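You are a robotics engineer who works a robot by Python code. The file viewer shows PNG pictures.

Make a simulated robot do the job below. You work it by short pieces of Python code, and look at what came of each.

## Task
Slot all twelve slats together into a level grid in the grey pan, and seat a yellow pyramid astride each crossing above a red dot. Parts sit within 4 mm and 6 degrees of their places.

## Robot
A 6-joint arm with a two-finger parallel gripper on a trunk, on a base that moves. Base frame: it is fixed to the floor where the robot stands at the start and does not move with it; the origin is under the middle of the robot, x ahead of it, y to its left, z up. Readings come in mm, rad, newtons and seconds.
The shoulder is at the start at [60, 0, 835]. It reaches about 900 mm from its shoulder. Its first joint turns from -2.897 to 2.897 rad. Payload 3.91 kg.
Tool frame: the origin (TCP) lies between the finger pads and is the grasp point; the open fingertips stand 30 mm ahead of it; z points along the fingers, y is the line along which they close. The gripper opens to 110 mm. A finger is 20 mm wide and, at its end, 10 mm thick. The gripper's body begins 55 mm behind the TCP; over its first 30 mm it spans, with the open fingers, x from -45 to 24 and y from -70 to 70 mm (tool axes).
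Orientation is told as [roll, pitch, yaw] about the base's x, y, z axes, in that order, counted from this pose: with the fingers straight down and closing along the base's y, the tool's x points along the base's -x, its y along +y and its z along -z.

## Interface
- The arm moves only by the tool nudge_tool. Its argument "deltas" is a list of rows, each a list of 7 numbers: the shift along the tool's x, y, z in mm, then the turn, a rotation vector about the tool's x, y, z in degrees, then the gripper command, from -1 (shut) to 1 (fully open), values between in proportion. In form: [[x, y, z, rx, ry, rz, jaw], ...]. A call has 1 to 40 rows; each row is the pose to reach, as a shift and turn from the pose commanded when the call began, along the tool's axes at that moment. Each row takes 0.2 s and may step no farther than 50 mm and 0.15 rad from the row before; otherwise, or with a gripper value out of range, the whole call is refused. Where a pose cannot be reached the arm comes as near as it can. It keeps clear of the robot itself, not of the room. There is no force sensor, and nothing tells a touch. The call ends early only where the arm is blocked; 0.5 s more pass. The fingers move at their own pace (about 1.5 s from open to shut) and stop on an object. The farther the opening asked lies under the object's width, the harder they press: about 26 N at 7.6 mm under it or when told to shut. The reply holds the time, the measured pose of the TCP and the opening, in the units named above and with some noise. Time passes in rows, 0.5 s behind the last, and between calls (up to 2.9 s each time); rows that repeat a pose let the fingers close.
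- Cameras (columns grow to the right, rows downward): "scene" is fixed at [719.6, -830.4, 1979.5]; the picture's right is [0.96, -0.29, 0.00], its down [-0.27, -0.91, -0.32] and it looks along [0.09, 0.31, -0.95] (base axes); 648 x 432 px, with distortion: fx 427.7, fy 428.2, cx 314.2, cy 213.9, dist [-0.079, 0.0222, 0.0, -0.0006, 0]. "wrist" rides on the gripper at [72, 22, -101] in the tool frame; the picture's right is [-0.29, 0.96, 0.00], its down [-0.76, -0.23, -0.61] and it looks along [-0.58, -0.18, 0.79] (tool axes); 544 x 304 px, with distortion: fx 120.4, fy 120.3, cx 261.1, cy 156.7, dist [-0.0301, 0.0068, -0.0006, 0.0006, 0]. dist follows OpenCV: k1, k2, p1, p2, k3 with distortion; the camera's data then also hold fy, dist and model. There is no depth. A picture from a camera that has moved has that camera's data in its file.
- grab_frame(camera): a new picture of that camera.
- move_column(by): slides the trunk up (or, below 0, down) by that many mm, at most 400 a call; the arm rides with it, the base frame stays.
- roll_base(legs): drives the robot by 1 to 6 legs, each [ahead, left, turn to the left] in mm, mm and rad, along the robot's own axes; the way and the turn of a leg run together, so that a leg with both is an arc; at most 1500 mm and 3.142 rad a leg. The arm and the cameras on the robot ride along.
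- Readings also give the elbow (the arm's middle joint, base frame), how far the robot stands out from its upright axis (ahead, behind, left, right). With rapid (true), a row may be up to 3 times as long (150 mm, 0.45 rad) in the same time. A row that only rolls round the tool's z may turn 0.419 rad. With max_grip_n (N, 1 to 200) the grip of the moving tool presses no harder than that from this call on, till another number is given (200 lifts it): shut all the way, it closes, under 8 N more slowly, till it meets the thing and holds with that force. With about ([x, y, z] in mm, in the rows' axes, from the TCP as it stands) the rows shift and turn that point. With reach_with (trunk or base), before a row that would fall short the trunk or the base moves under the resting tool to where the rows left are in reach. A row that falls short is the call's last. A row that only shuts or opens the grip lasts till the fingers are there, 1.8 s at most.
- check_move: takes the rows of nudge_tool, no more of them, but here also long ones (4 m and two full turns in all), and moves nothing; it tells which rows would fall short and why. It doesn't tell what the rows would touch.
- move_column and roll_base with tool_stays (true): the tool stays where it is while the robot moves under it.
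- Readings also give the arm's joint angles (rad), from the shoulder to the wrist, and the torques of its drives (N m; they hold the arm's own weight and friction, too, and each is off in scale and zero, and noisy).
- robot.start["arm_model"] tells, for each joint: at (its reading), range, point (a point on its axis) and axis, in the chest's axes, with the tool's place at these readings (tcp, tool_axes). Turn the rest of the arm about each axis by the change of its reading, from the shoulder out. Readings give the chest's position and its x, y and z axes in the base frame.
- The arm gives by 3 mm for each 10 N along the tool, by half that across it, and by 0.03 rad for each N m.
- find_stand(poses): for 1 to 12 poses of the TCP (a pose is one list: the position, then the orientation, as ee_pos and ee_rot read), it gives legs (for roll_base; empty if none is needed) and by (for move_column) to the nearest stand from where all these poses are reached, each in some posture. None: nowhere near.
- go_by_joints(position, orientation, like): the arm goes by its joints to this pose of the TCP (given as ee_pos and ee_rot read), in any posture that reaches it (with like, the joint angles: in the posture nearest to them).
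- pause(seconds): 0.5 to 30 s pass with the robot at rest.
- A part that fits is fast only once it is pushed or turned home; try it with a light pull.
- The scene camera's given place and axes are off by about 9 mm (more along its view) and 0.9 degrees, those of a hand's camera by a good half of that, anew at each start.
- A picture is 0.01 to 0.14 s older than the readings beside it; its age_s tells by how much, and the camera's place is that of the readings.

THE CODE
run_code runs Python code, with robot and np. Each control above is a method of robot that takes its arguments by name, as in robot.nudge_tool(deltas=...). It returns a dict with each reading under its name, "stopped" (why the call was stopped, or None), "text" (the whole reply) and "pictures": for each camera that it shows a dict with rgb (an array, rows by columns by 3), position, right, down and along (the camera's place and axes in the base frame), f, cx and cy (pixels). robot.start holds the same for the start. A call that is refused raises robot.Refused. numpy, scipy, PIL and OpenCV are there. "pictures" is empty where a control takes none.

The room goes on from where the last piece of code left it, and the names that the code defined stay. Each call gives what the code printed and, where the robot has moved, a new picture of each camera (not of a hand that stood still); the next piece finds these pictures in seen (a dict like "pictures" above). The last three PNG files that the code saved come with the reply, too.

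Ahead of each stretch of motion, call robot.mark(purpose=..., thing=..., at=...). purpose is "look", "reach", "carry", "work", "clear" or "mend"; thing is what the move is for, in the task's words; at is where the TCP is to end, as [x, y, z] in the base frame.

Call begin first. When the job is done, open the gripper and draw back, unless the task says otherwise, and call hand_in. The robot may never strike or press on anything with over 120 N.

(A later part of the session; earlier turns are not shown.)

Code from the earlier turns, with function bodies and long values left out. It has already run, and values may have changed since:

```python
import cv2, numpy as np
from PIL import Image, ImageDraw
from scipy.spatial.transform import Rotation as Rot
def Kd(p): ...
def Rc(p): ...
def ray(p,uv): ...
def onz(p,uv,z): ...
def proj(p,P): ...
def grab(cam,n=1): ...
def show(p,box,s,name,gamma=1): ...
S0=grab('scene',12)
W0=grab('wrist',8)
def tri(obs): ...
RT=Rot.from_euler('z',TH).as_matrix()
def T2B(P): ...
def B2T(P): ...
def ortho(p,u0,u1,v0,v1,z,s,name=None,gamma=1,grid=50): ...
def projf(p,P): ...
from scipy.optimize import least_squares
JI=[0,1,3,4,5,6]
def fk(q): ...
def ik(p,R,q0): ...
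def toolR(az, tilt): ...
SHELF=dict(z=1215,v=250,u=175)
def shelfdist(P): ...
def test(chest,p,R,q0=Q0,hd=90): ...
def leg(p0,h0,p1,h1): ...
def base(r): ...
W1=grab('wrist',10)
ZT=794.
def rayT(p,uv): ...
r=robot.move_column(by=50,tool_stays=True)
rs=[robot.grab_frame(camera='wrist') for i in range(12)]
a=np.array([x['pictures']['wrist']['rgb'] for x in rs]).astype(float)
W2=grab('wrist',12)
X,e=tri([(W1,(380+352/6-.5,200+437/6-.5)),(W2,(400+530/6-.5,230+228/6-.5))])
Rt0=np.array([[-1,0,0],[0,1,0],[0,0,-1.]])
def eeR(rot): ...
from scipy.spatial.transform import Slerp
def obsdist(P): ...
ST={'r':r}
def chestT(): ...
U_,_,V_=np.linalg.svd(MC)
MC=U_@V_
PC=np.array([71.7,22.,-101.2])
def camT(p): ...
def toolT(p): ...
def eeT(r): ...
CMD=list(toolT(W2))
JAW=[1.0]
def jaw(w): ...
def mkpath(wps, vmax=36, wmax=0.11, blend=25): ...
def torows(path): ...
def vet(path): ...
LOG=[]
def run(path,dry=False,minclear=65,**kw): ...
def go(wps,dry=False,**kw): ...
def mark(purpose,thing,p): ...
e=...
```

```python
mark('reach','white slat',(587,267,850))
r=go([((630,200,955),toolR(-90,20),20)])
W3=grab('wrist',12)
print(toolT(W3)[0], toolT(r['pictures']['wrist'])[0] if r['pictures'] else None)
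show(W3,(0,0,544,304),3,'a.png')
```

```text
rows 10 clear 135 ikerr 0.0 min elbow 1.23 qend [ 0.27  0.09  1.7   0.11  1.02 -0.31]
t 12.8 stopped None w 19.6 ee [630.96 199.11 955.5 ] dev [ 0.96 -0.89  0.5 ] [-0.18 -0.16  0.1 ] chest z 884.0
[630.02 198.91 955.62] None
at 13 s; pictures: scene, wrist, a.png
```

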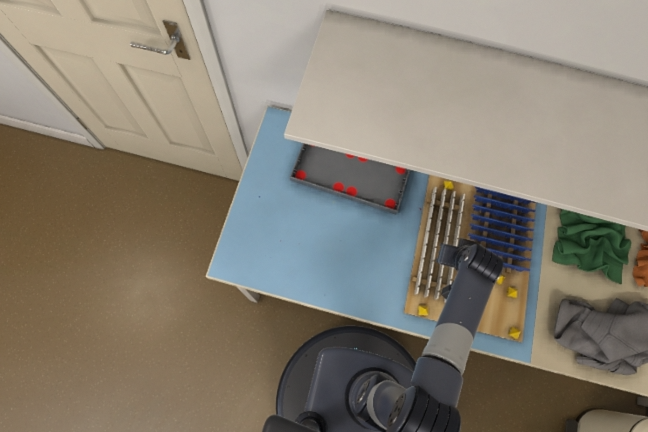

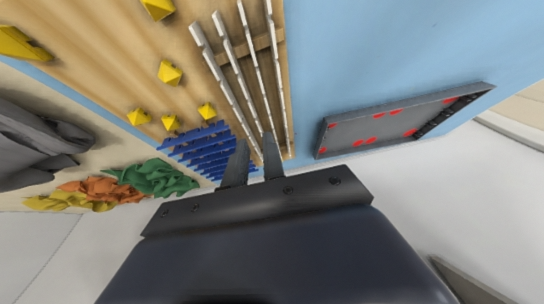

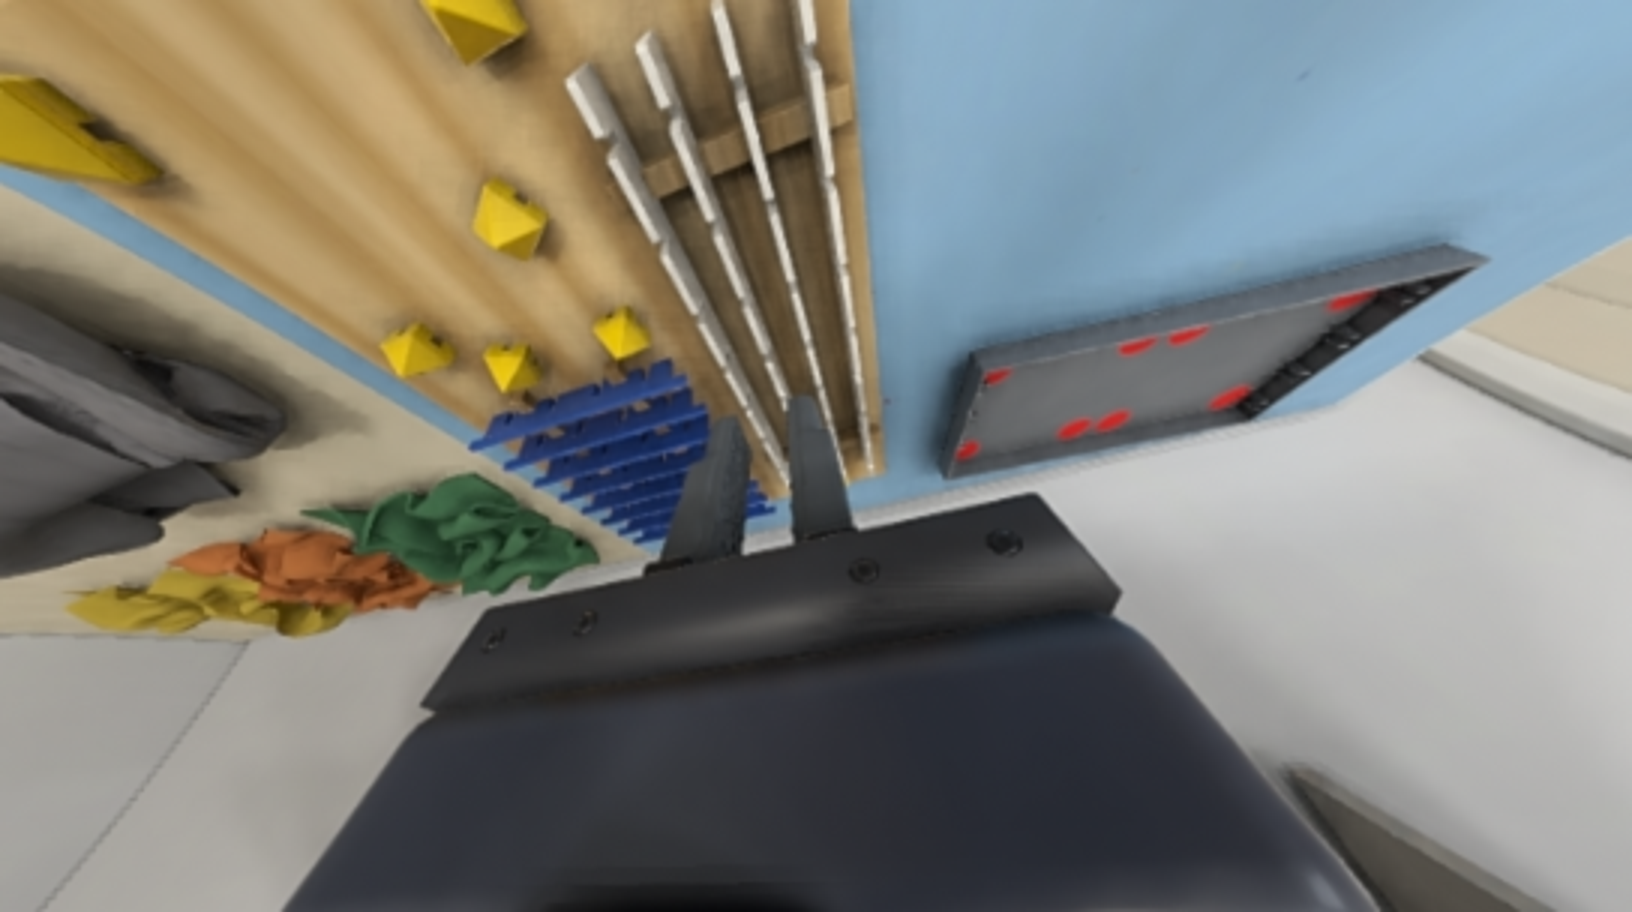

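```python
W3=grab('wrist',24)
show(W3,(305,70,505,170),8,'a.png',0.6)
show(W3,(110,0,310,175),8,'b.png',0.8)
print(toolT(seen['wrist'])[0],toolT(W3)[0])
```

```text
[630.02 198.91 955.62] [630.02 198.91 955.62]
at 13 s; pictures: a.png, b.png
```

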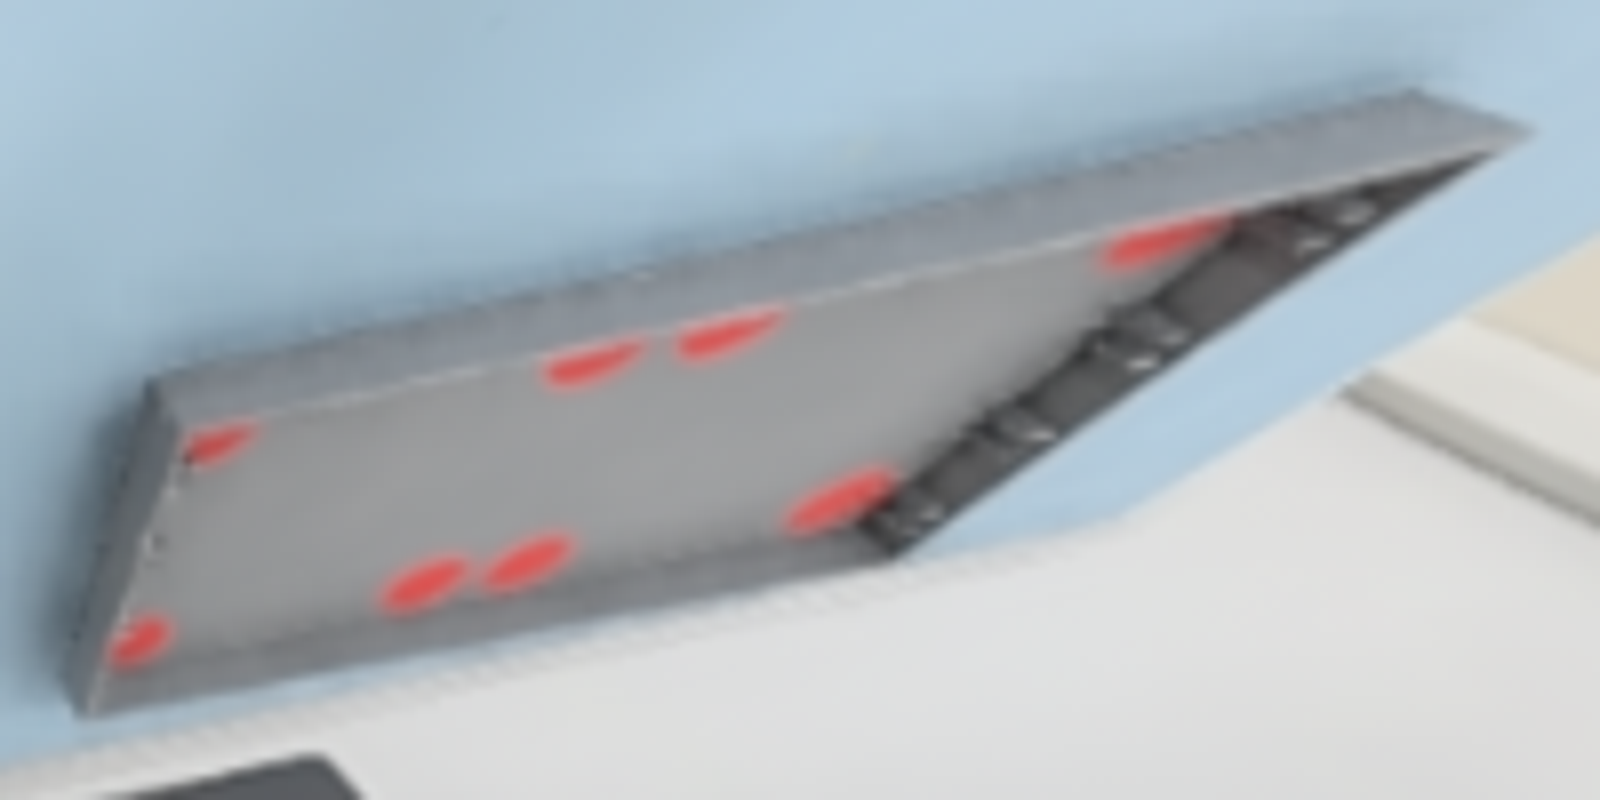

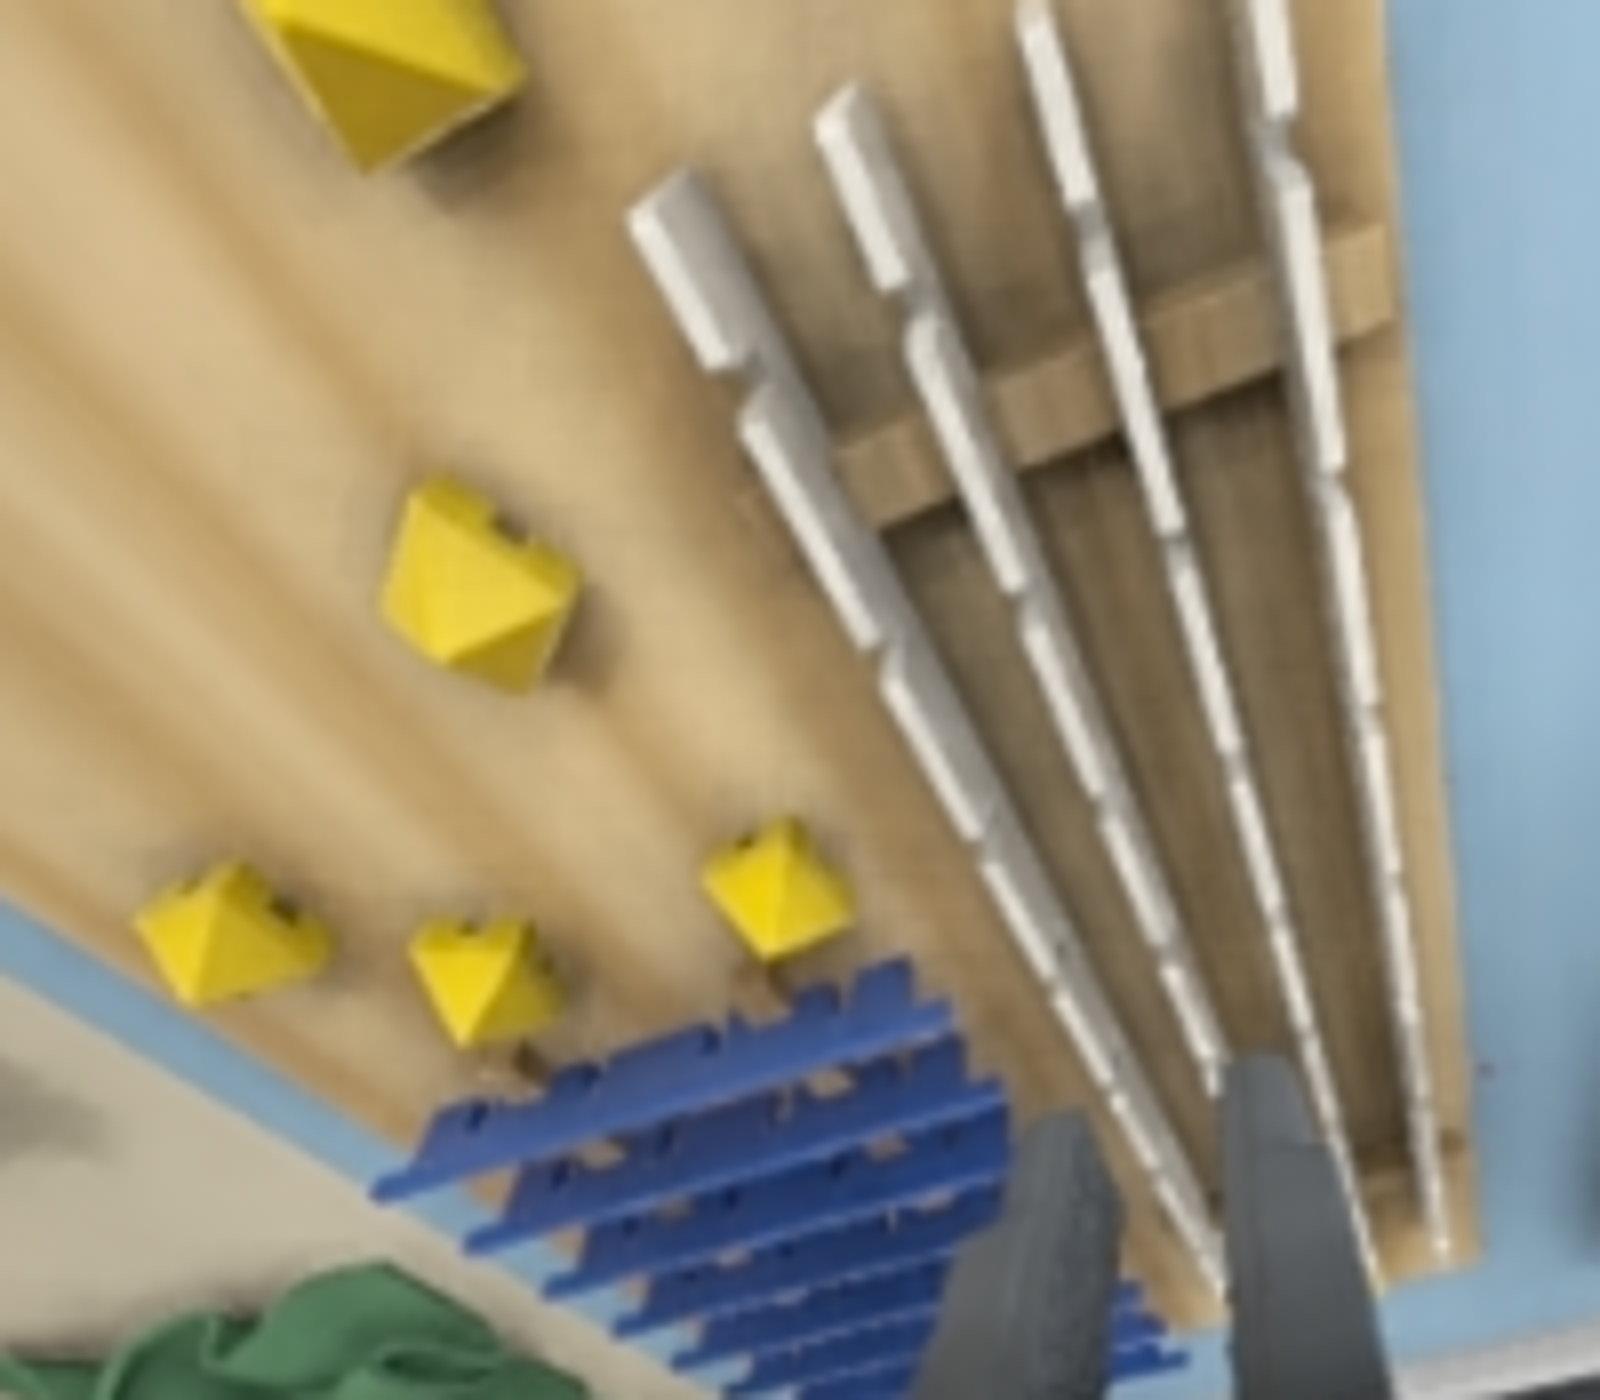

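```python
def fingerpts(w):
    o=[]
    for s in (-1,1):
        for x in (-10,10):
            for y in (w/2,w/2+10): o.append((x,s*y,30))
    o+=[(24,-70,-55),(24,70,-55),(24,-70,-85),(24,70,-85)]
    return np.array(o,float)
def over(p,box,s,name,PTs=(),lines=(),gamma=0.8):
    I=show(p,box,s,name,gamma);D=ImageDraw.Draw(I)
    for P in PTs:
        x,y=(projf(p,T2B(P))[0]+.5-box[:2])*s; D.ellipse([x-2,y-2,x+2,y+2],fill='red')
    for Ln in lines:
        Ln=np.array(Ln,float); Q=np.concatenate([np.linspace(Ln[i],Ln[i+1],8) for i in range(len(Ln)-1)])
        D.line([tuple(v) for v in (projf(p,T2B(Q))+.5-box[:2])*s],fill=(255,0,255),width=1)
    I.save(name)
def intool(p,X): o,R=toolT(p); return np.array(X,float)@R.T+o
over(W3,(130,110,390,245),6,'a.png',intool(W3,fingerpts(20)),gamma=0.6)
over(W2,(180,55,390,215),8,'b.png',intool(W2,fingerpts(110)),gamma=0.7)
over(W1,(200,80,360,200),10,'c.png',gamma=0.8)
```

```text
at 13 s; pictures: a.png, b.png, c.png
```

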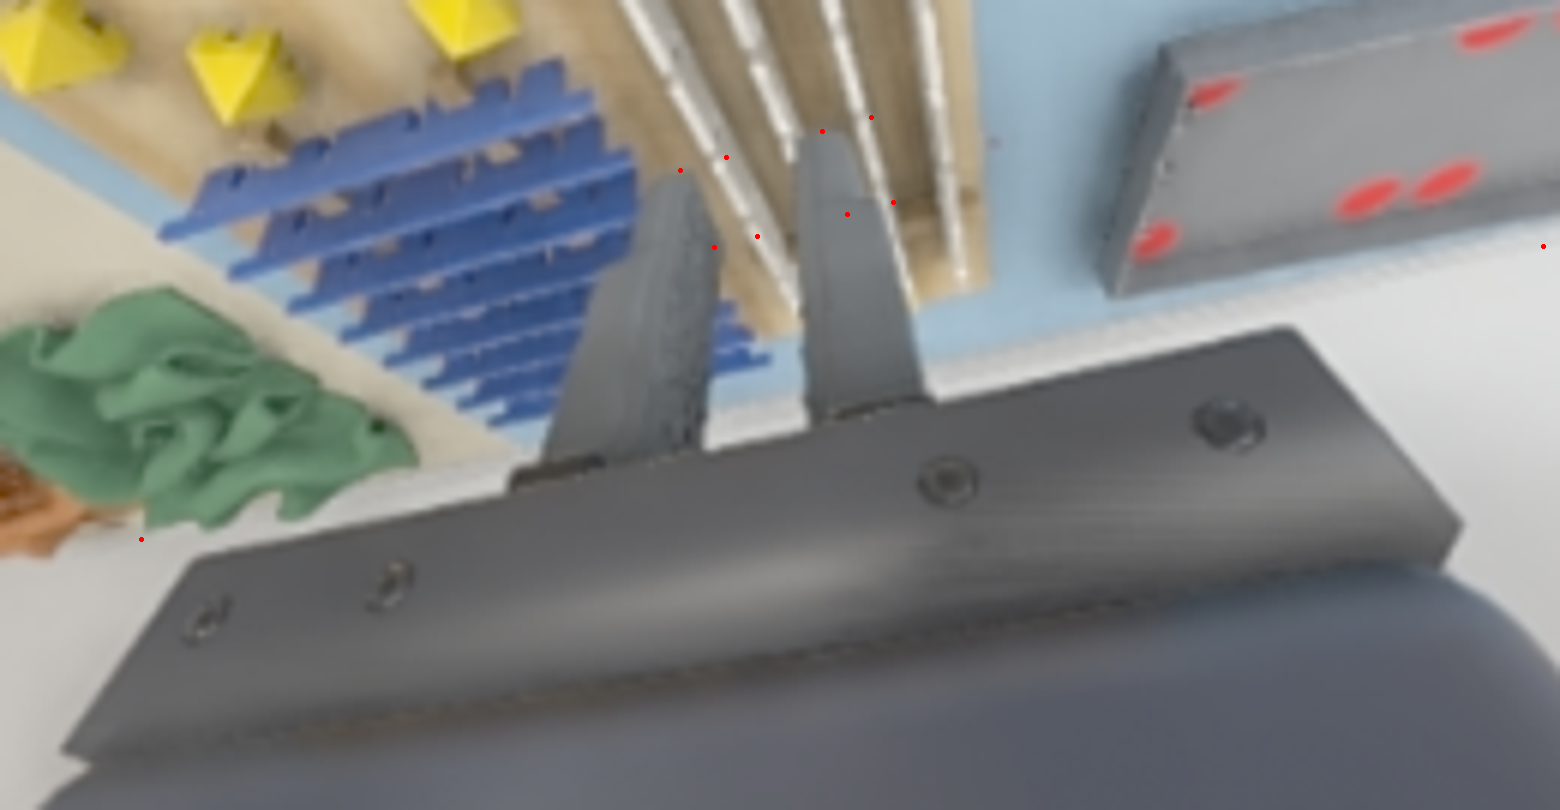

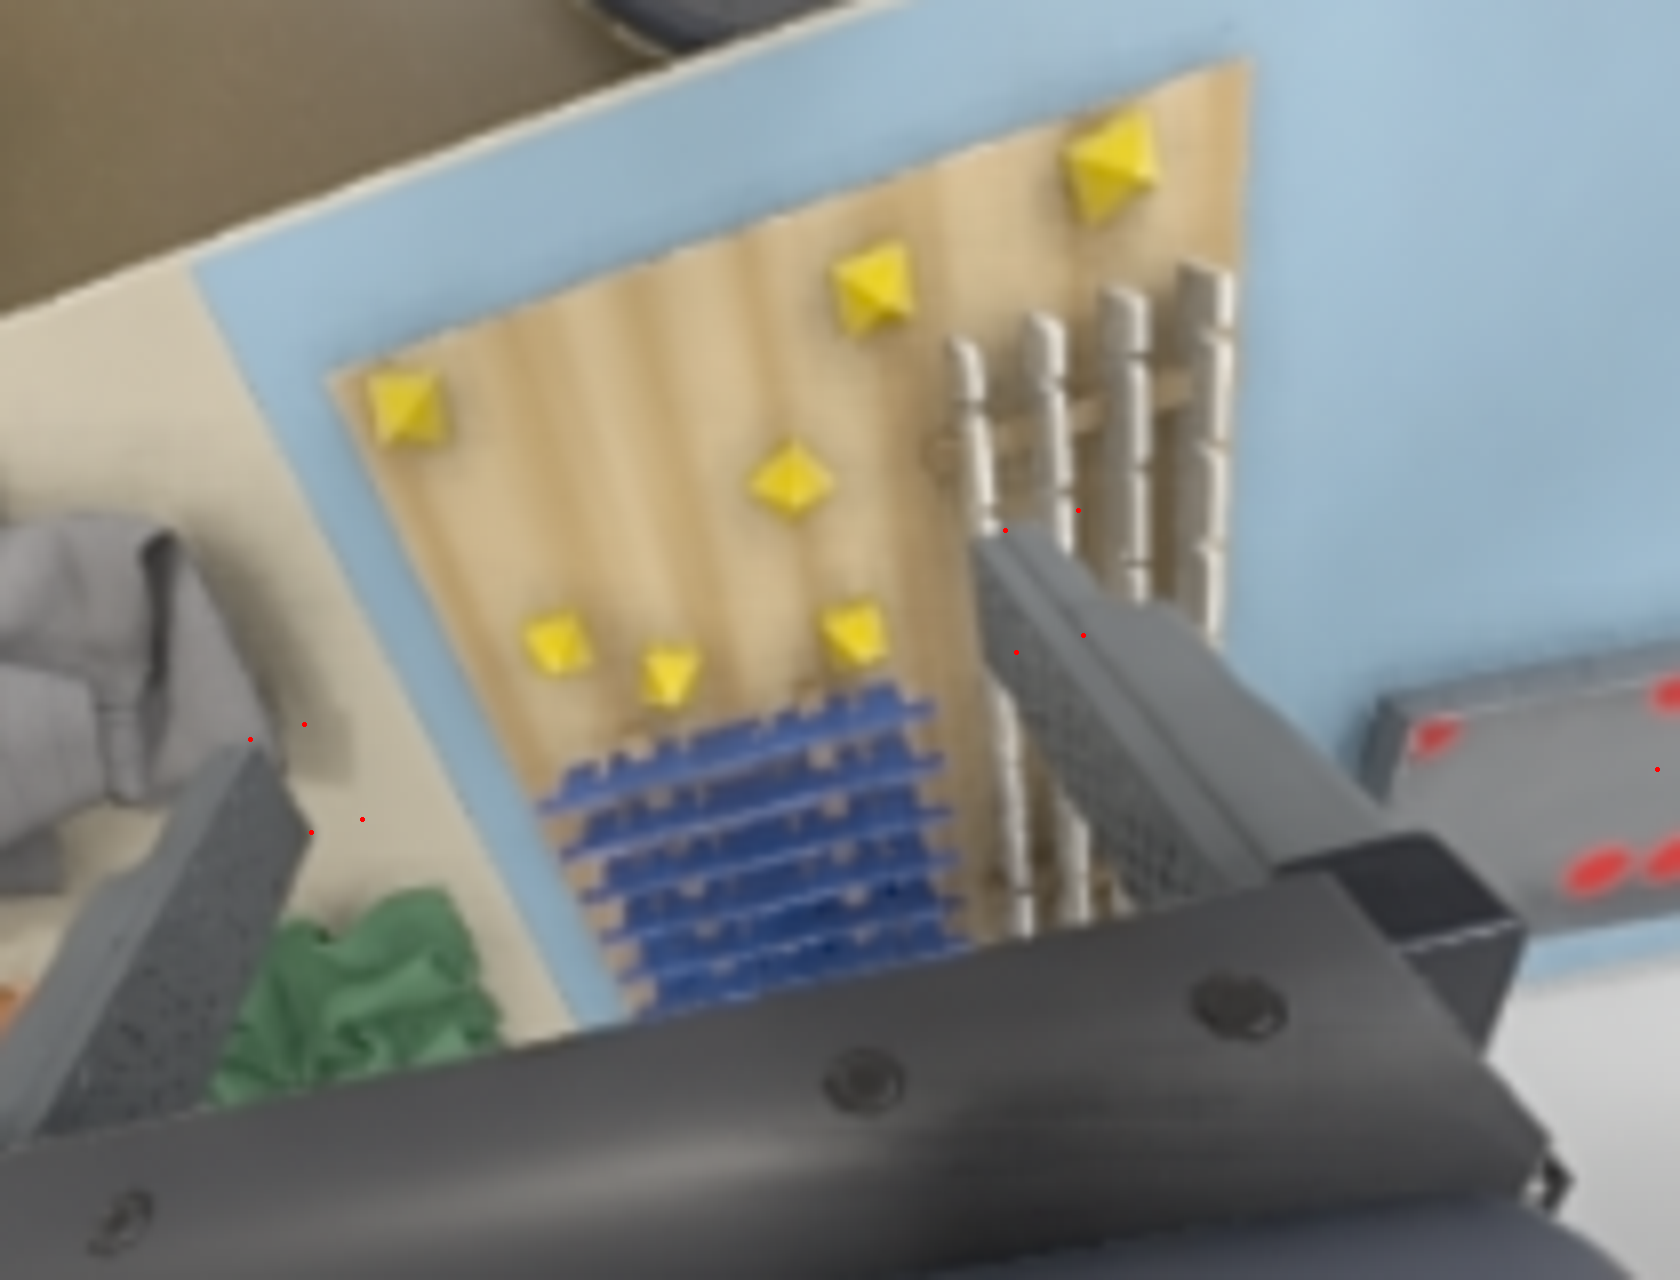

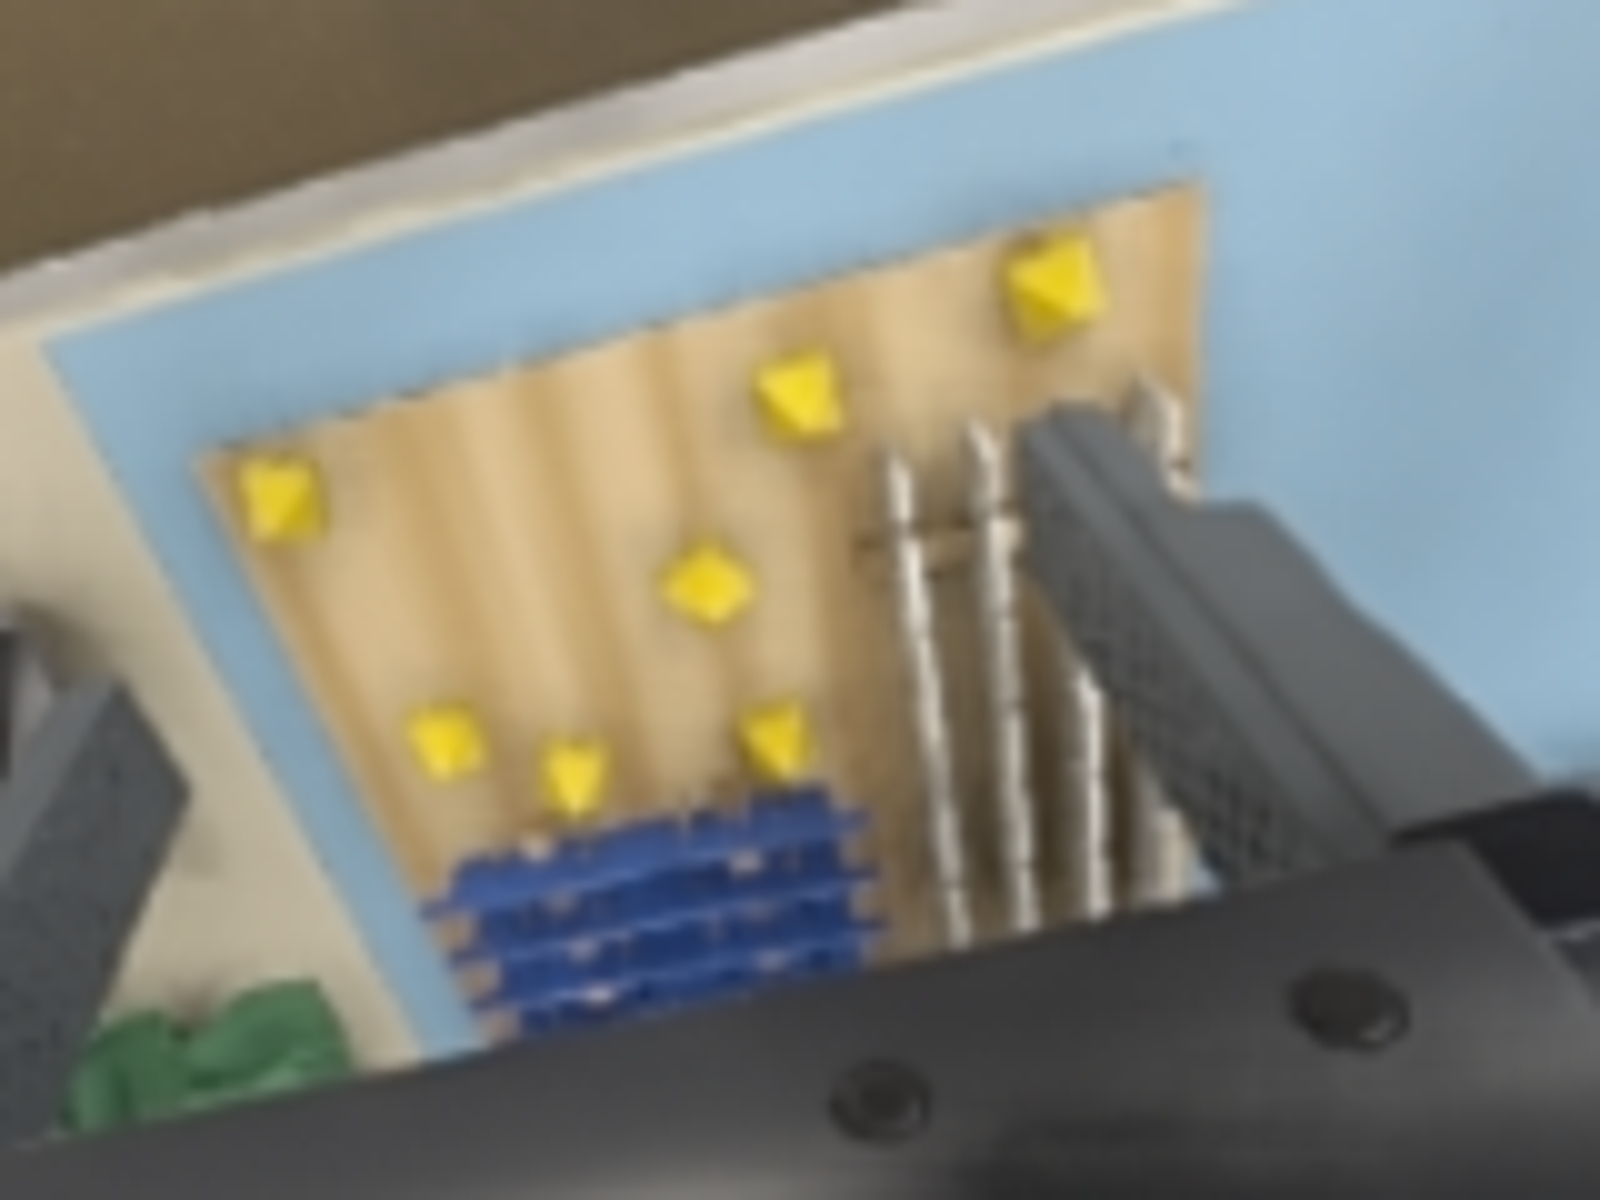

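```python
def px(box,s,x,y): return (box[0]+x/s-.5,box[1]+y/s-.5)
def reddots(p,minpx=8):
    a=p['rgb']; red=a[...,0]-(a[...,1]+a[...,2])/2
    m=((red>45)&(a[...,0]>1.7*a[...,1])&(np.abs(a[...,1]-a[...,2])<22)).astype(np.uint8)
    n,lab,st,c=cv2.connectedComponentsWithStats(m); return [(c[i].round(2).tolist(),int(st[i,4])) for i in range(1,n) if st[i,4]>=minpx]
for p in (S0,W1,W2,W3): print(reddots(p))
show(W2,(340,115,470,185),11,'a.png',0.7)
show(S0,(400,170,540,350),8,'b.png',0.9)
```

```text
[([349.42, 155.62], 24), ([361.73, 159.21], 33), ([399.88, 169.95], 60), ([300.38, 174.4], 84), ([338.27, 186.65], 91), ([351.26, 190.76], 88), ([390.06, 202.91], 85)]
[([410.05, 155.16], 19), ([379.76, 159.65], 17), ([370.19, 160.94], 16), ([396.81, 173.84], 31), ([371.17, 177.04], 23)]
[([438.39, 132.51], 41), ([401.53, 138.89], 36), ([390.66, 140.89], 35), ([359.0, 146.5], 18), ([420.12, 156.57], 42), ([384.29, 162.55], 80)]
[([449.4, 99.94], 52), ([394.95, 111.63], 41), ([378.5, 115.1], 40), ([331.81, 125.0], 26), ([409.55, 132.2], 60), ([363.96, 141.22], 103), ([322.18, 149.64], 33)]
at 13 s; pictures: a.png, b.png
```

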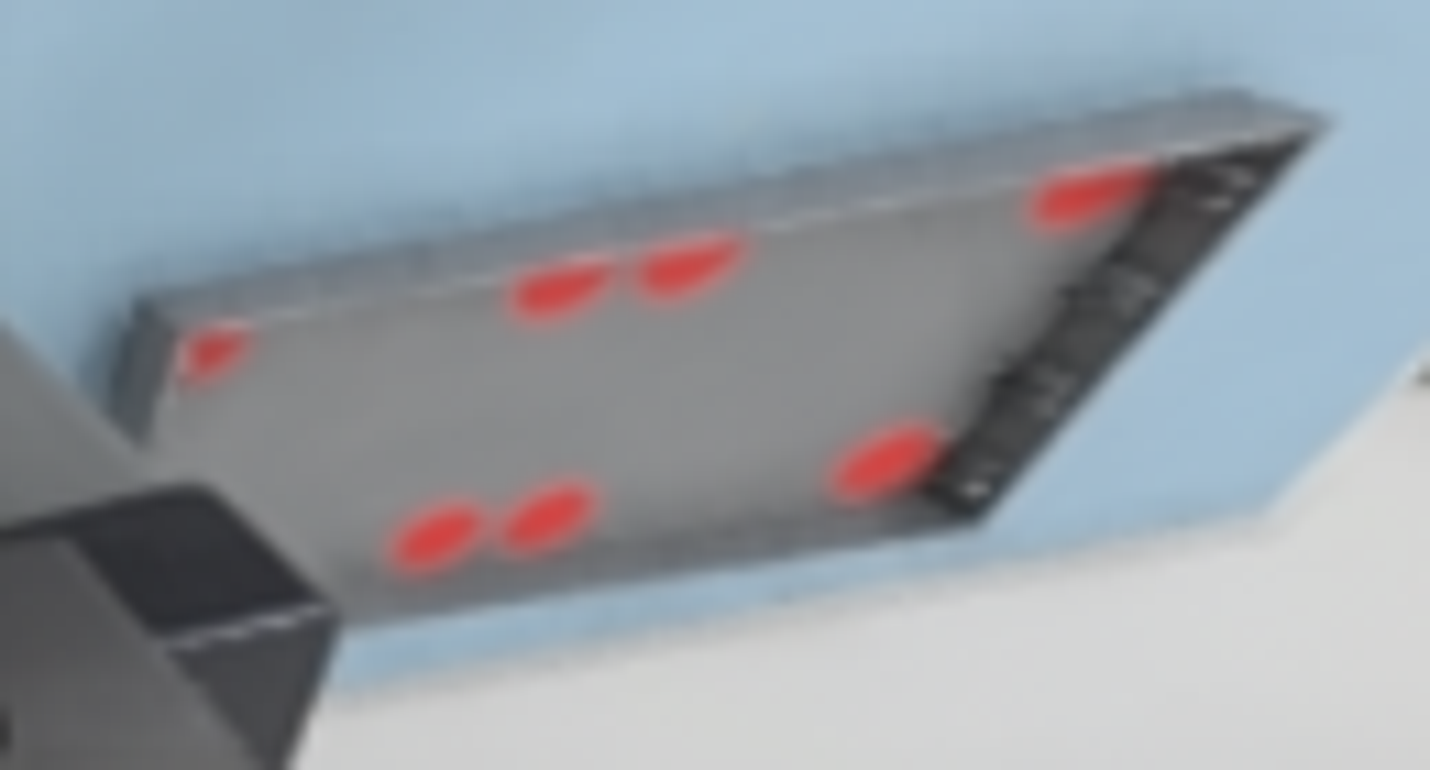

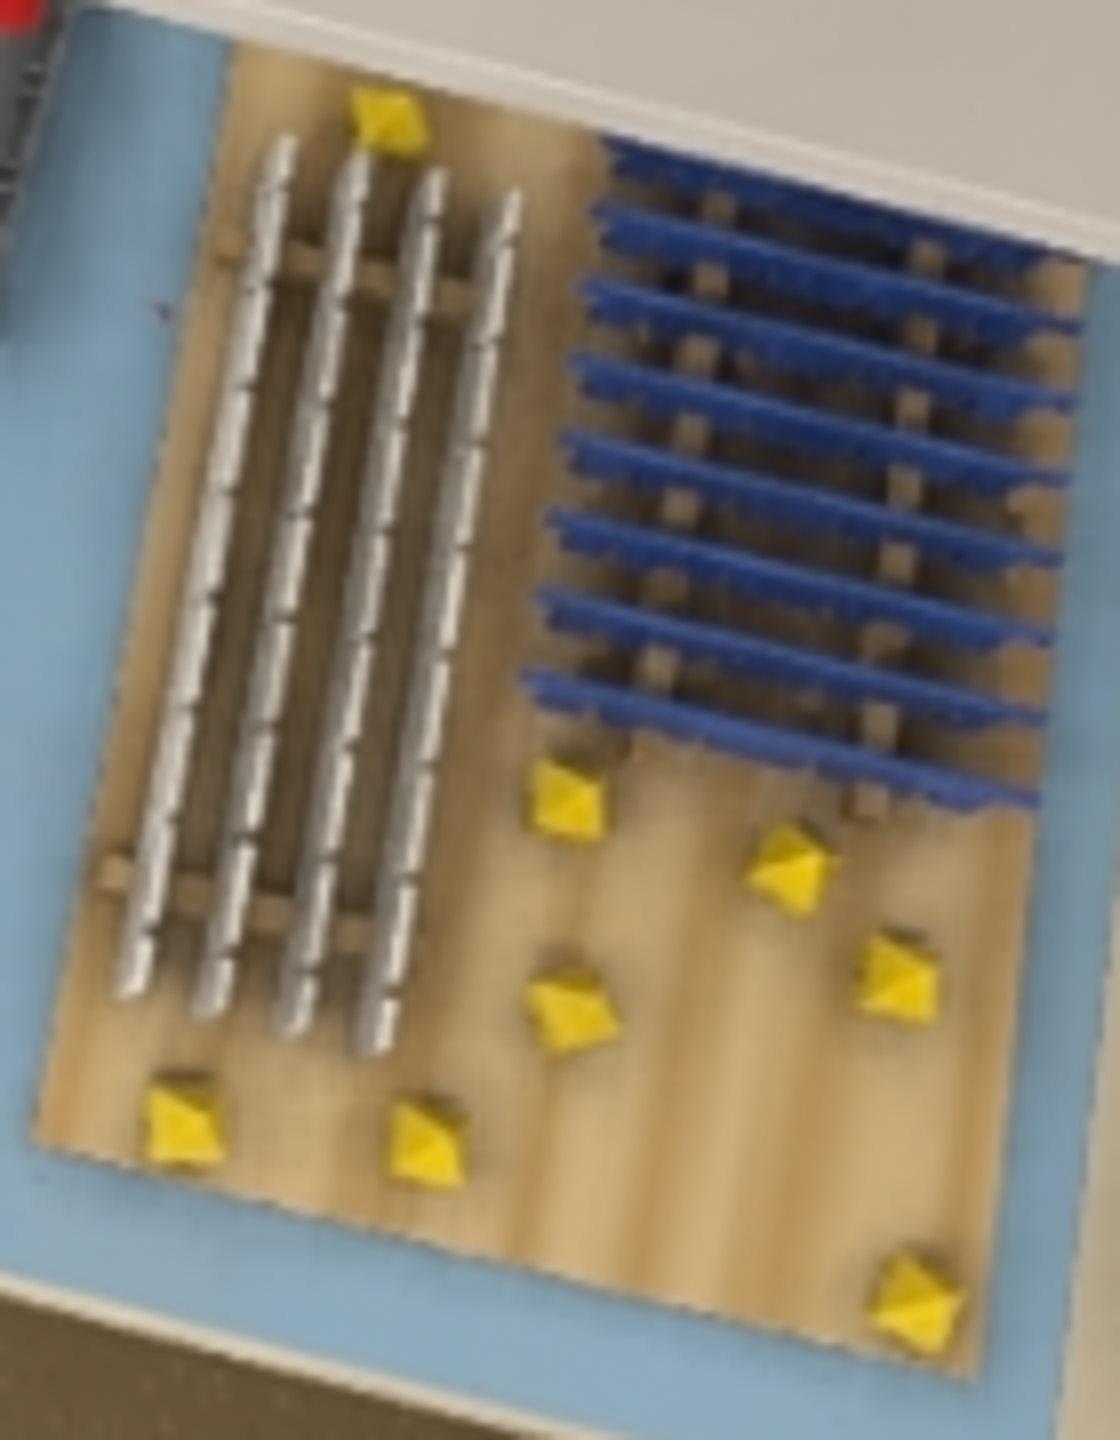

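```python
OBS=[]
def add(p,box,s,d,w=1):
    for k,v in d.items(): OBS.append((p,k,np.array(px(box,s,*v)),w))
add(S0,(400,170),8,dict(P1=(183,1122),P2=(432,1143),P3=(922,1305),P4=(576,1012),P5=(905,978),P6=(797,866),P7=(572,797),bFL=(32,1140),bFR=(975,1382),sp=(162,311),s1n=(135,990),s2n=(216,1010),s3n=(298,1028),s4n=(381,1046),s1f=(288,135)))
add(S0,(280,130),10,dict(tFL=(103,470),tFR=(1178,808)))
add(W2,(180,55),8,dict(P1=(1110,172),P2=(878,293),P3=(403,412),P4=(793,484),P5=(556,652),P6=(670,688),P7=(858,645),bFL=(1253,58),bFR=(325,376),s1n=(1226,272),s2n=(1139,296),s3n=(1054,320),s4n=(970,344)))
add(W2,(340,115),11,dict(tFL=(1335,118),tFR=(176,332),tBL=(980,523),uFL=(1240,88),uFR=(138,297),d1=(887,462),d4=(548,517),d5=(437,538)))
add(W1,(200,80),10,dict(P1=(1052,296),P2=(800,402),P3=(278,503),P4=(708,592),P5=(445,752),P6=(575,790),P7=(780,755),bFL=(1208,178),bFR=(195,455)))
add(W1,(200,30),6,dict(tFL=(1362,728),tBL=(1225,897),d1=(1182,865)))
add(W3,(110,0),8,dict(P4=(447,657),P7=(772,958),P6=(468,1045),P5=(198,1005),s4n=(640,210),s3n=(828,120),sp=(1487,1070),s1f=(1441,1252)))
add(W3,(305,70),8,dict(tFL=(1537,130),tFR=(180,428),tBL=(895,555),uFL=(1415,88),uFR=(152,377),d1=(840,500),d4=(529,565),d5=(425,586)))
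# tool-fixed points: (name, sign, opening, pixel)
FOBS=[('ta',-1,110,px((180,55),8,258,747)),('tb',-1,110,px((180,55),8,313,830)),('ta',1,110,px((180,55),8,974,540)),('tb',1,110,px((180,55),8,985,660)),
      ('ta',-1,20,px((130,110),6,690,172)),('tb',-1,20,px((130,110),6,722,248)),('ta',1,20,px((130,110),6,797,135))]
SOBS=[((195,560),(1292,325)),((205,618),(1230,425)),((390,585),(948,482)),((62,750),(1462,525))]
SOBS=[(px((130,110),6,*a),px((130,110),6,*b)) for a,b in SOBS]
def pcam(p,Q):
    Q=np.atleast_2d(Q); z=np.maximum(Q[:,2],1e-3); x=Q[:,0]/z;y=Q[:,1]/z; r2=np.minimum(x*x+y*y,50); k1,k2,p1,p2,k3=p['dist']
    g=1+k1*r2+k2*r2**2+k3*r2**3
    return np.c_[(x*g+2*p1*x*y+p2*(r2+2*x*x))*p['f']+p['cx'],(y*g+p1*(r2+2*y*y)+2*p2*x*y)*p['fy']+p['cy']]
CAL={'w':np.zeros(6),'s':np.zeros(6)}
def mount(c): return PC+c[:3],Rot.from_rotvec(c[3:]/1000).as_matrix()@MC
def pose(p,cal=None):
    cal=cal or CAL
    if p['f']>200:
        o,R=camT(p);c=cal['s']; return o+c[:3],Rot.from_rotvec(c[3:]/1000).as_matrix()@R
    if '_t' not in p: p['_t']=toolT(p)
    o,R=p['_t']; a,M=mount(cal['w']); return o+R@a,R@M
def PJ(p,X,cal=None):
    o,R=pose(p,cal); return pcam(p,(np.array(X,float).reshape(-1,3)-o)@R)
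def PJt(X,cal=None):
    a,M=mount((cal or CAL)['w']); return pcam(W3,(np.array(X,float).reshape(-1,3)-a)@M)
def BA():
    names=sorted({o[1] for o in OBS}); X0=[]
    for n in names:
        ob=[(o[0],o[2]) for o in OBS if o[1]==n]; X0.append(B2T(tri(ob)[0]))
    def un(x): return {'w':x[:6],'s':x[6:12]},x[12:16],x[16:28].reshape(4,3),dict(zip(names,x[28:].reshape(-1,3)))
    def f(x):
        cal,ft,sy,X=un(x);o=[]
        for p,k,uv,w in OBS: o+=list((PJ(p,X[k],cal)[0]-uv)*w/0.4)
        for k,s,w,uv in FOBS: o+=list((PJt([ft[0] if k=='ta' else ft[1],s*(w/2+ft[3]),ft[2]],cal)[0]-uv)/0.4)
        for (a,b),Y in zip(SOBS,sy): o+=list((PJt(Y*[1,-1,1],cal)[0]-a)/0.4)+list((PJt(Y,cal)[0]-b)/0.4)
        o+=list(x[:3]/5)+list(x[3:6]/8)+list(x[6:9]/9)+list(x[9:12]/15)+[(ft[0]-10)/.7,(ft[1]+10)/.7,(ft[2]-30)/.7,ft[3]/.3]
        return np.array(o)
    x0=np.r_[CAL['w'],CAL['s'],10,-10,30,0,np.tile([24,40,-60],4),np.ravel(X0)]
    s=least_squares(f,x0,loss='soft_l1',f_scale=1.5); cal,ft,sy,X=un(s.x)
    sd=np.sqrt(np.diag(np.linalg.pinv(s.jac.T@s.jac)))
    print('cal',cal,'sd',sd[:6],'ft',ft,'rms',np.sqrt(np.mean(s.fun**2))); print(sy)
    for i,(p,k,uv,w) in enumerate(OBS):
        if np.hypot(*s.fun[2*i:2*i+2])>2.5: print('bad',k,p['position'],s.fun[2*i:2*i+2]*.4)
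    print('finger res',s.fun[2*len(OBS):2*len(OBS)+2*len(FOBS)+16]*.4)
    return cal,X
cal,X=BA(); CAL.update(cal)
for k,v in X.items(): print(k,v)
```

```text
cal {'w': array([  2.43,   4.49,   4.36, -12.08, -25.56,  -1.19]), 's': array([ -2.49,  -3.86,   4.38,  12.88, -11.98,  -4.21])} sd [0.77 0.37 1.48 1.69 3.94 1.49] ft [10.03 -9.38 29.99  1.  ] rms 1.1289224401553832
[[ 24.41  55.35 -54.17]
 [ 25.52  46.24 -62.92]
 [ 25.42  25.31 -62.91]
 [ 24.74  55.41 -72.93]]
bad P4 [ 719.6 -830.4 1979.5] [ 0.97 -0.3 ]
bad P7 [ 719.6 -830.4 1979.5] [ 1.21 -0.14]
bad s4n [ 719.6 -830.4 1979.5] [-0.77  0.9 ]
bad P5 [1142.3 -933.6 1192.3] [0.63 0.78]
bad P4 [1064.2 -777.1 1026.3] [ 0.04 -2.24]
bad P7 [1064.2 -777.1 1026.3] [-0.04 -1.7 ]
bad P6 [1064.2 -777.1 1026.3] [-0.05 -1.42]
bad P5 [1064.2 -777.1 1026.3] [-0.04 -1.18]
finger res [-0.34 -0.46  0.4   0.45 -0.11  0.15 -0.02 -0.09  0.09 -0.18  0.32 -0.28 -0.13  1.02 -0.08 -0.48  0.06  0.32  0.03  0.14 -0.02 -0.11  0.03  0.16 -0.03 -0.14
 -0.04 -0.27  0.03  0.18]
P1 [609.33  76.8  812.13]
P2 [690.84  88.25 821.11]
P3 [863.64  76.32 820.56]
P4 [732.85 144.48 829.15]
P5 [840.   181.41 836.61]
P6 [798.82 211.24 836.24]
P7 [720.22 217.08 832.57]
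bFL [561.15  58.67 803.58]
bFR [889.72  58.01 807.35]
d1 [182.05 504.3  807.15]
d4 [303.97 495.19 807.12]
d5 [343.19 496.45 804.87]
s1f [579.37 438.06 826.97]
s1n [580.59 112.27 832.1 ]
s2n [608.63 111.99 832.07]
s3n [636.24 111.43 831.98]
s4n [664.39 111.41 830.63]
sp [551.33 369.3  798.73]
tBL [152.29 533.68 823.01]
tFL [155.14 353.28 828.79]
tFR [482.5  334.18 823.72]
uFL [142.38 360.23 797.86]
uFR [476.89 341.34 793.16]
at 13 s; pictures: none, as the robot has not moved
```

```python
OBS=[o for o in OBS if not o[1].startswith('P')]
cal,X=BA(); CAL.update(cal)
for k,v in X.items(): print(k,v)
```

```text
cal {'w': array([  0.22,   4.29,   3.1 , -13.29,  -9.99,  -1.58]), 's': array([ 2.44,  2.45, -4.24,  6.76, -8.91, -5.25])} sd [0.76 0.37 1.44 1.65 3.79 1.47] ft [ 9.8  -9.5  29.85  0.98] rms 0.6439616392128337
[[ 22.97  55.18 -54.76]
 [ 23.99  46.06 -63.52]
 [ 23.95  25.18 -63.55]
 [ 23.02  55.22 -73.48]]
finger res [-0.32 -0.51  0.31  0.48 -0.15  0.1  -0.   -0.11  0.12 -0.24  0.29 -0.27 -0.13  0.97 -0.07 -0.41  0.06  0.28  0.04  0.21 -0.03 -0.16  0.03  0.2  -0.03 -0.17
 -0.02 -0.14  0.02  0.09]
bFL [560.62  55.18 803.75]
bFR [891.59  56.09 798.86]
d1 [192.45 491.1  808.51]
d4 [314.15 479.45 810.75]
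d5 [351.52 481.57 807.9 ]
s1f [579.12 431.05 826.73]
s1n [580.1  109.05 831.53]
s2n [607.99 108.88 831.02]
s3n [636.46 110.19 830.68]
s4n [664.63 110.11 830.63]
sp [551.45 362.94 799.84]
tBL [162.41 521.01 823.15]
tFL [158.86 348.69 828.13]
tFR [483.74 328.99 823.7 ]
uFL [146.44 355.28 798.01]
uFR [480.51 332.35 797.35]
at 13 s; pictures: none, as the robot has not moved
```

```python
def tcp(tip,R): return np.array(tip,float)-30*R[:,2]
R=toolR(-90,25)
r=go([(tcp((580,264,862),R),R,20)])
W4=grab('wrist',24)
print(toolT(W4)[0], np.degrees(Rot.from_matrix(toolT(W4)[1]@R.T).as_rotvec()))
show(W4,(100,0,544,200),3.6,'a.png',0.8)
```

```text
rows 6 clear 137 ikerr 0.0 min elbow 1.70 qend [ 0.11  0.24  1.77  0.07  0.7  -0.15]
t 14.4 stopped None w 19.6 ee [579.39 250.14 890.6 ] dev [-0.61 -1.18  1.41] [0.04 0.05 0.06] chest z 884.0
[578.04 250.83 889.68] [0.12 0.08 0.02]
at 14 s; pictures: scene, wrist, a.png
```

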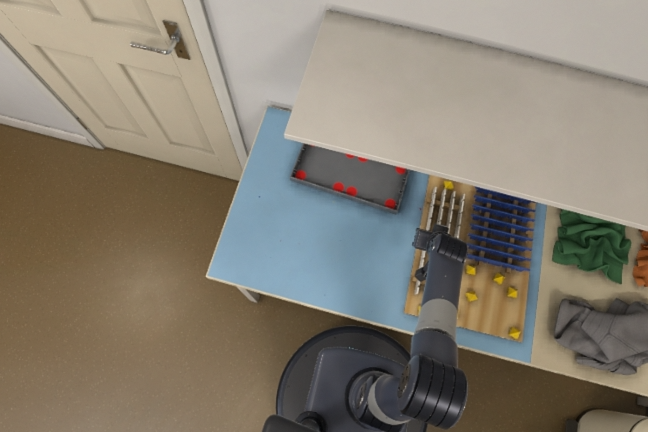

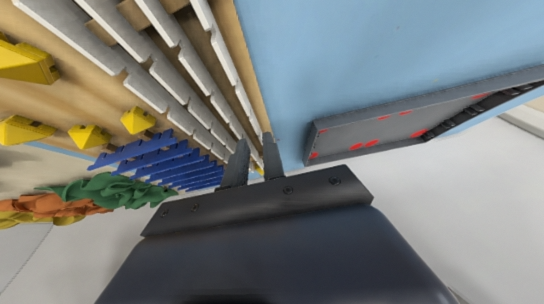

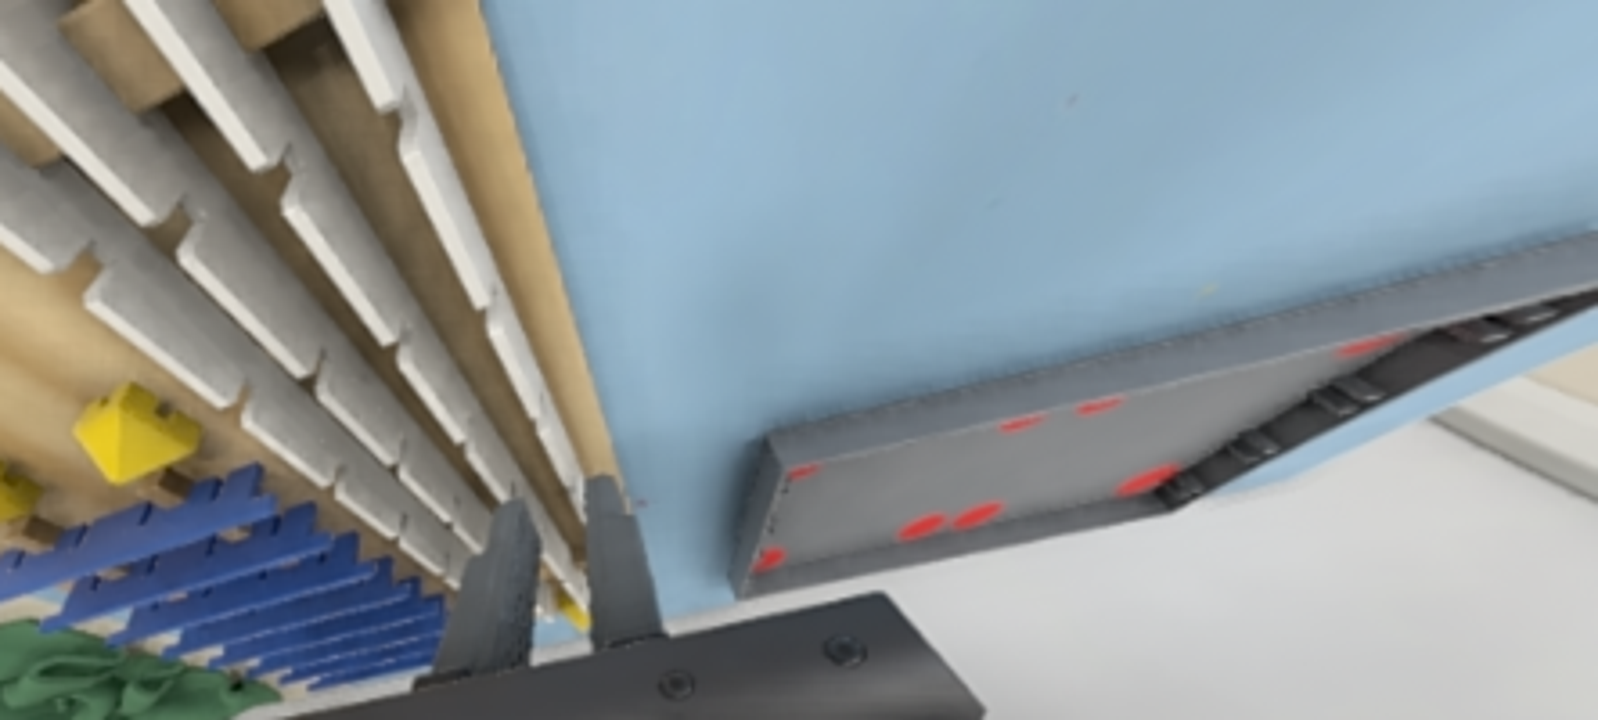

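```python
from scipy.ndimage import map_coordinates, gaussian_filter1d
def over(p,box,s,name,PTs=(),lines=(),gamma=0.8,pix=()):
    I=show(p,box,s,name,gamma);D=ImageDraw.Draw(I)
    for P in PTs:
        x,y=(PJ(p,P)[0]+.5-box[:2])*s; D.ellipse([x-2,y-2,x+2,y+2],fill='red')
    for q in pix:
        x,y=(np.array(q)+.5-box[:2])*s; D.ellipse([x-1.5,y-1.5,x+1.5,y+1.5],fill=(0,255,0))
    for Ln in lines:
        Ln=np.array(Ln,float); Q=np.concatenate([np.linspace(Ln[i],Ln[i+1],8) for i in range(len(Ln)-1)])
        o,Rr=pose(p)
        if (((Q-o)@Rr)[:,2]<5).any(): continue
        D.line([tuple(v) for v in (PJ(p,Q)+.5-box[:2])*s],fill=(255,0,255),width=1)
    I.save(name)
def orthoT(p,origin,e1,e2,r1,r2,s,name=None,gamma=0.8,grid=10):
    a=r1[0]+(np.arange(int((r1[1]-r1[0])*s))+.5)/s; b=r2[1]-(np.arange(int((r2[1]-r2[0])*s))+.5)/s
    A,B=np.meshgrid(a,b); P=np.array(origin,float)+A.reshape(-1,1)*np.array(e1,float)+B.reshape(-1,1)*np.array(e2,float)
    uv=np.clip(PJ(p,P),-1e4,1e4).astype(np.float32).reshape(*A.shape,2)
    im=cv2.remap(p['rgb'].astype(np.float32),uv[...,0],uv[...,1],cv2.INTER_CUBIC)
    I=Image.fromarray((np.clip(im/255,0,1)**gamma*255).astype(np.uint8)); D=ImageDraw.Draw(I,'RGBA')
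    if grid:
        for u in np.arange(np.ceil(r1[0]/grid)*grid,r1[1],grid):
            D.line([((u-r1[0])*s,0),((u-r1[0])*s,I.height)],fill=(0,255,0,60)); D.text(((u-r1[0])*s+2,2),str(int(u)),fill=(255,0,255))
        for v in np.arange(np.ceil(r2[0]/grid)*grid,r2[1],grid):
            D.line([(0,(r2[1]-v)*s),(I.width,(r2[1]-v)*s)],fill=(0,255,0,60)); D.text((2,(r2[1]-v)*s+2),str(int(v)),fill=(255,0,255))
    if name: I.save(name)
    return I
def stack(ims,name,h=False):
    if h:
        I=Image.new('RGB',(sum(i.width for i in ims),max(i.height for i in ims)));x=0
        for i in ims: I.paste(i,(x,0));x+=i.width
    else:
        I=Image.new('RGB',(max(i.width for i in ims),sum(i.height for i in ims)));y=0
        for i in ims: I.paste(i,(0,y));y+=i.height
    I.save(name)
stack([orthoT(p,(0,0,831),(0,1,0),(-1,0,0),(100,440),(-680,-565),4.5) for p in (W3,W4,S0)],'a.png')
stack([orthoT(W4,(u,0,0),(0,1,0),(0,0,1),(100,300),(790,840),8) for u in (634.5,662.5)],'b.png')
show(W4,(0,0,200,190),8,'c.png',0.8)
```

```text
at 14 s; pictures: a.png, b.png, c.png
```

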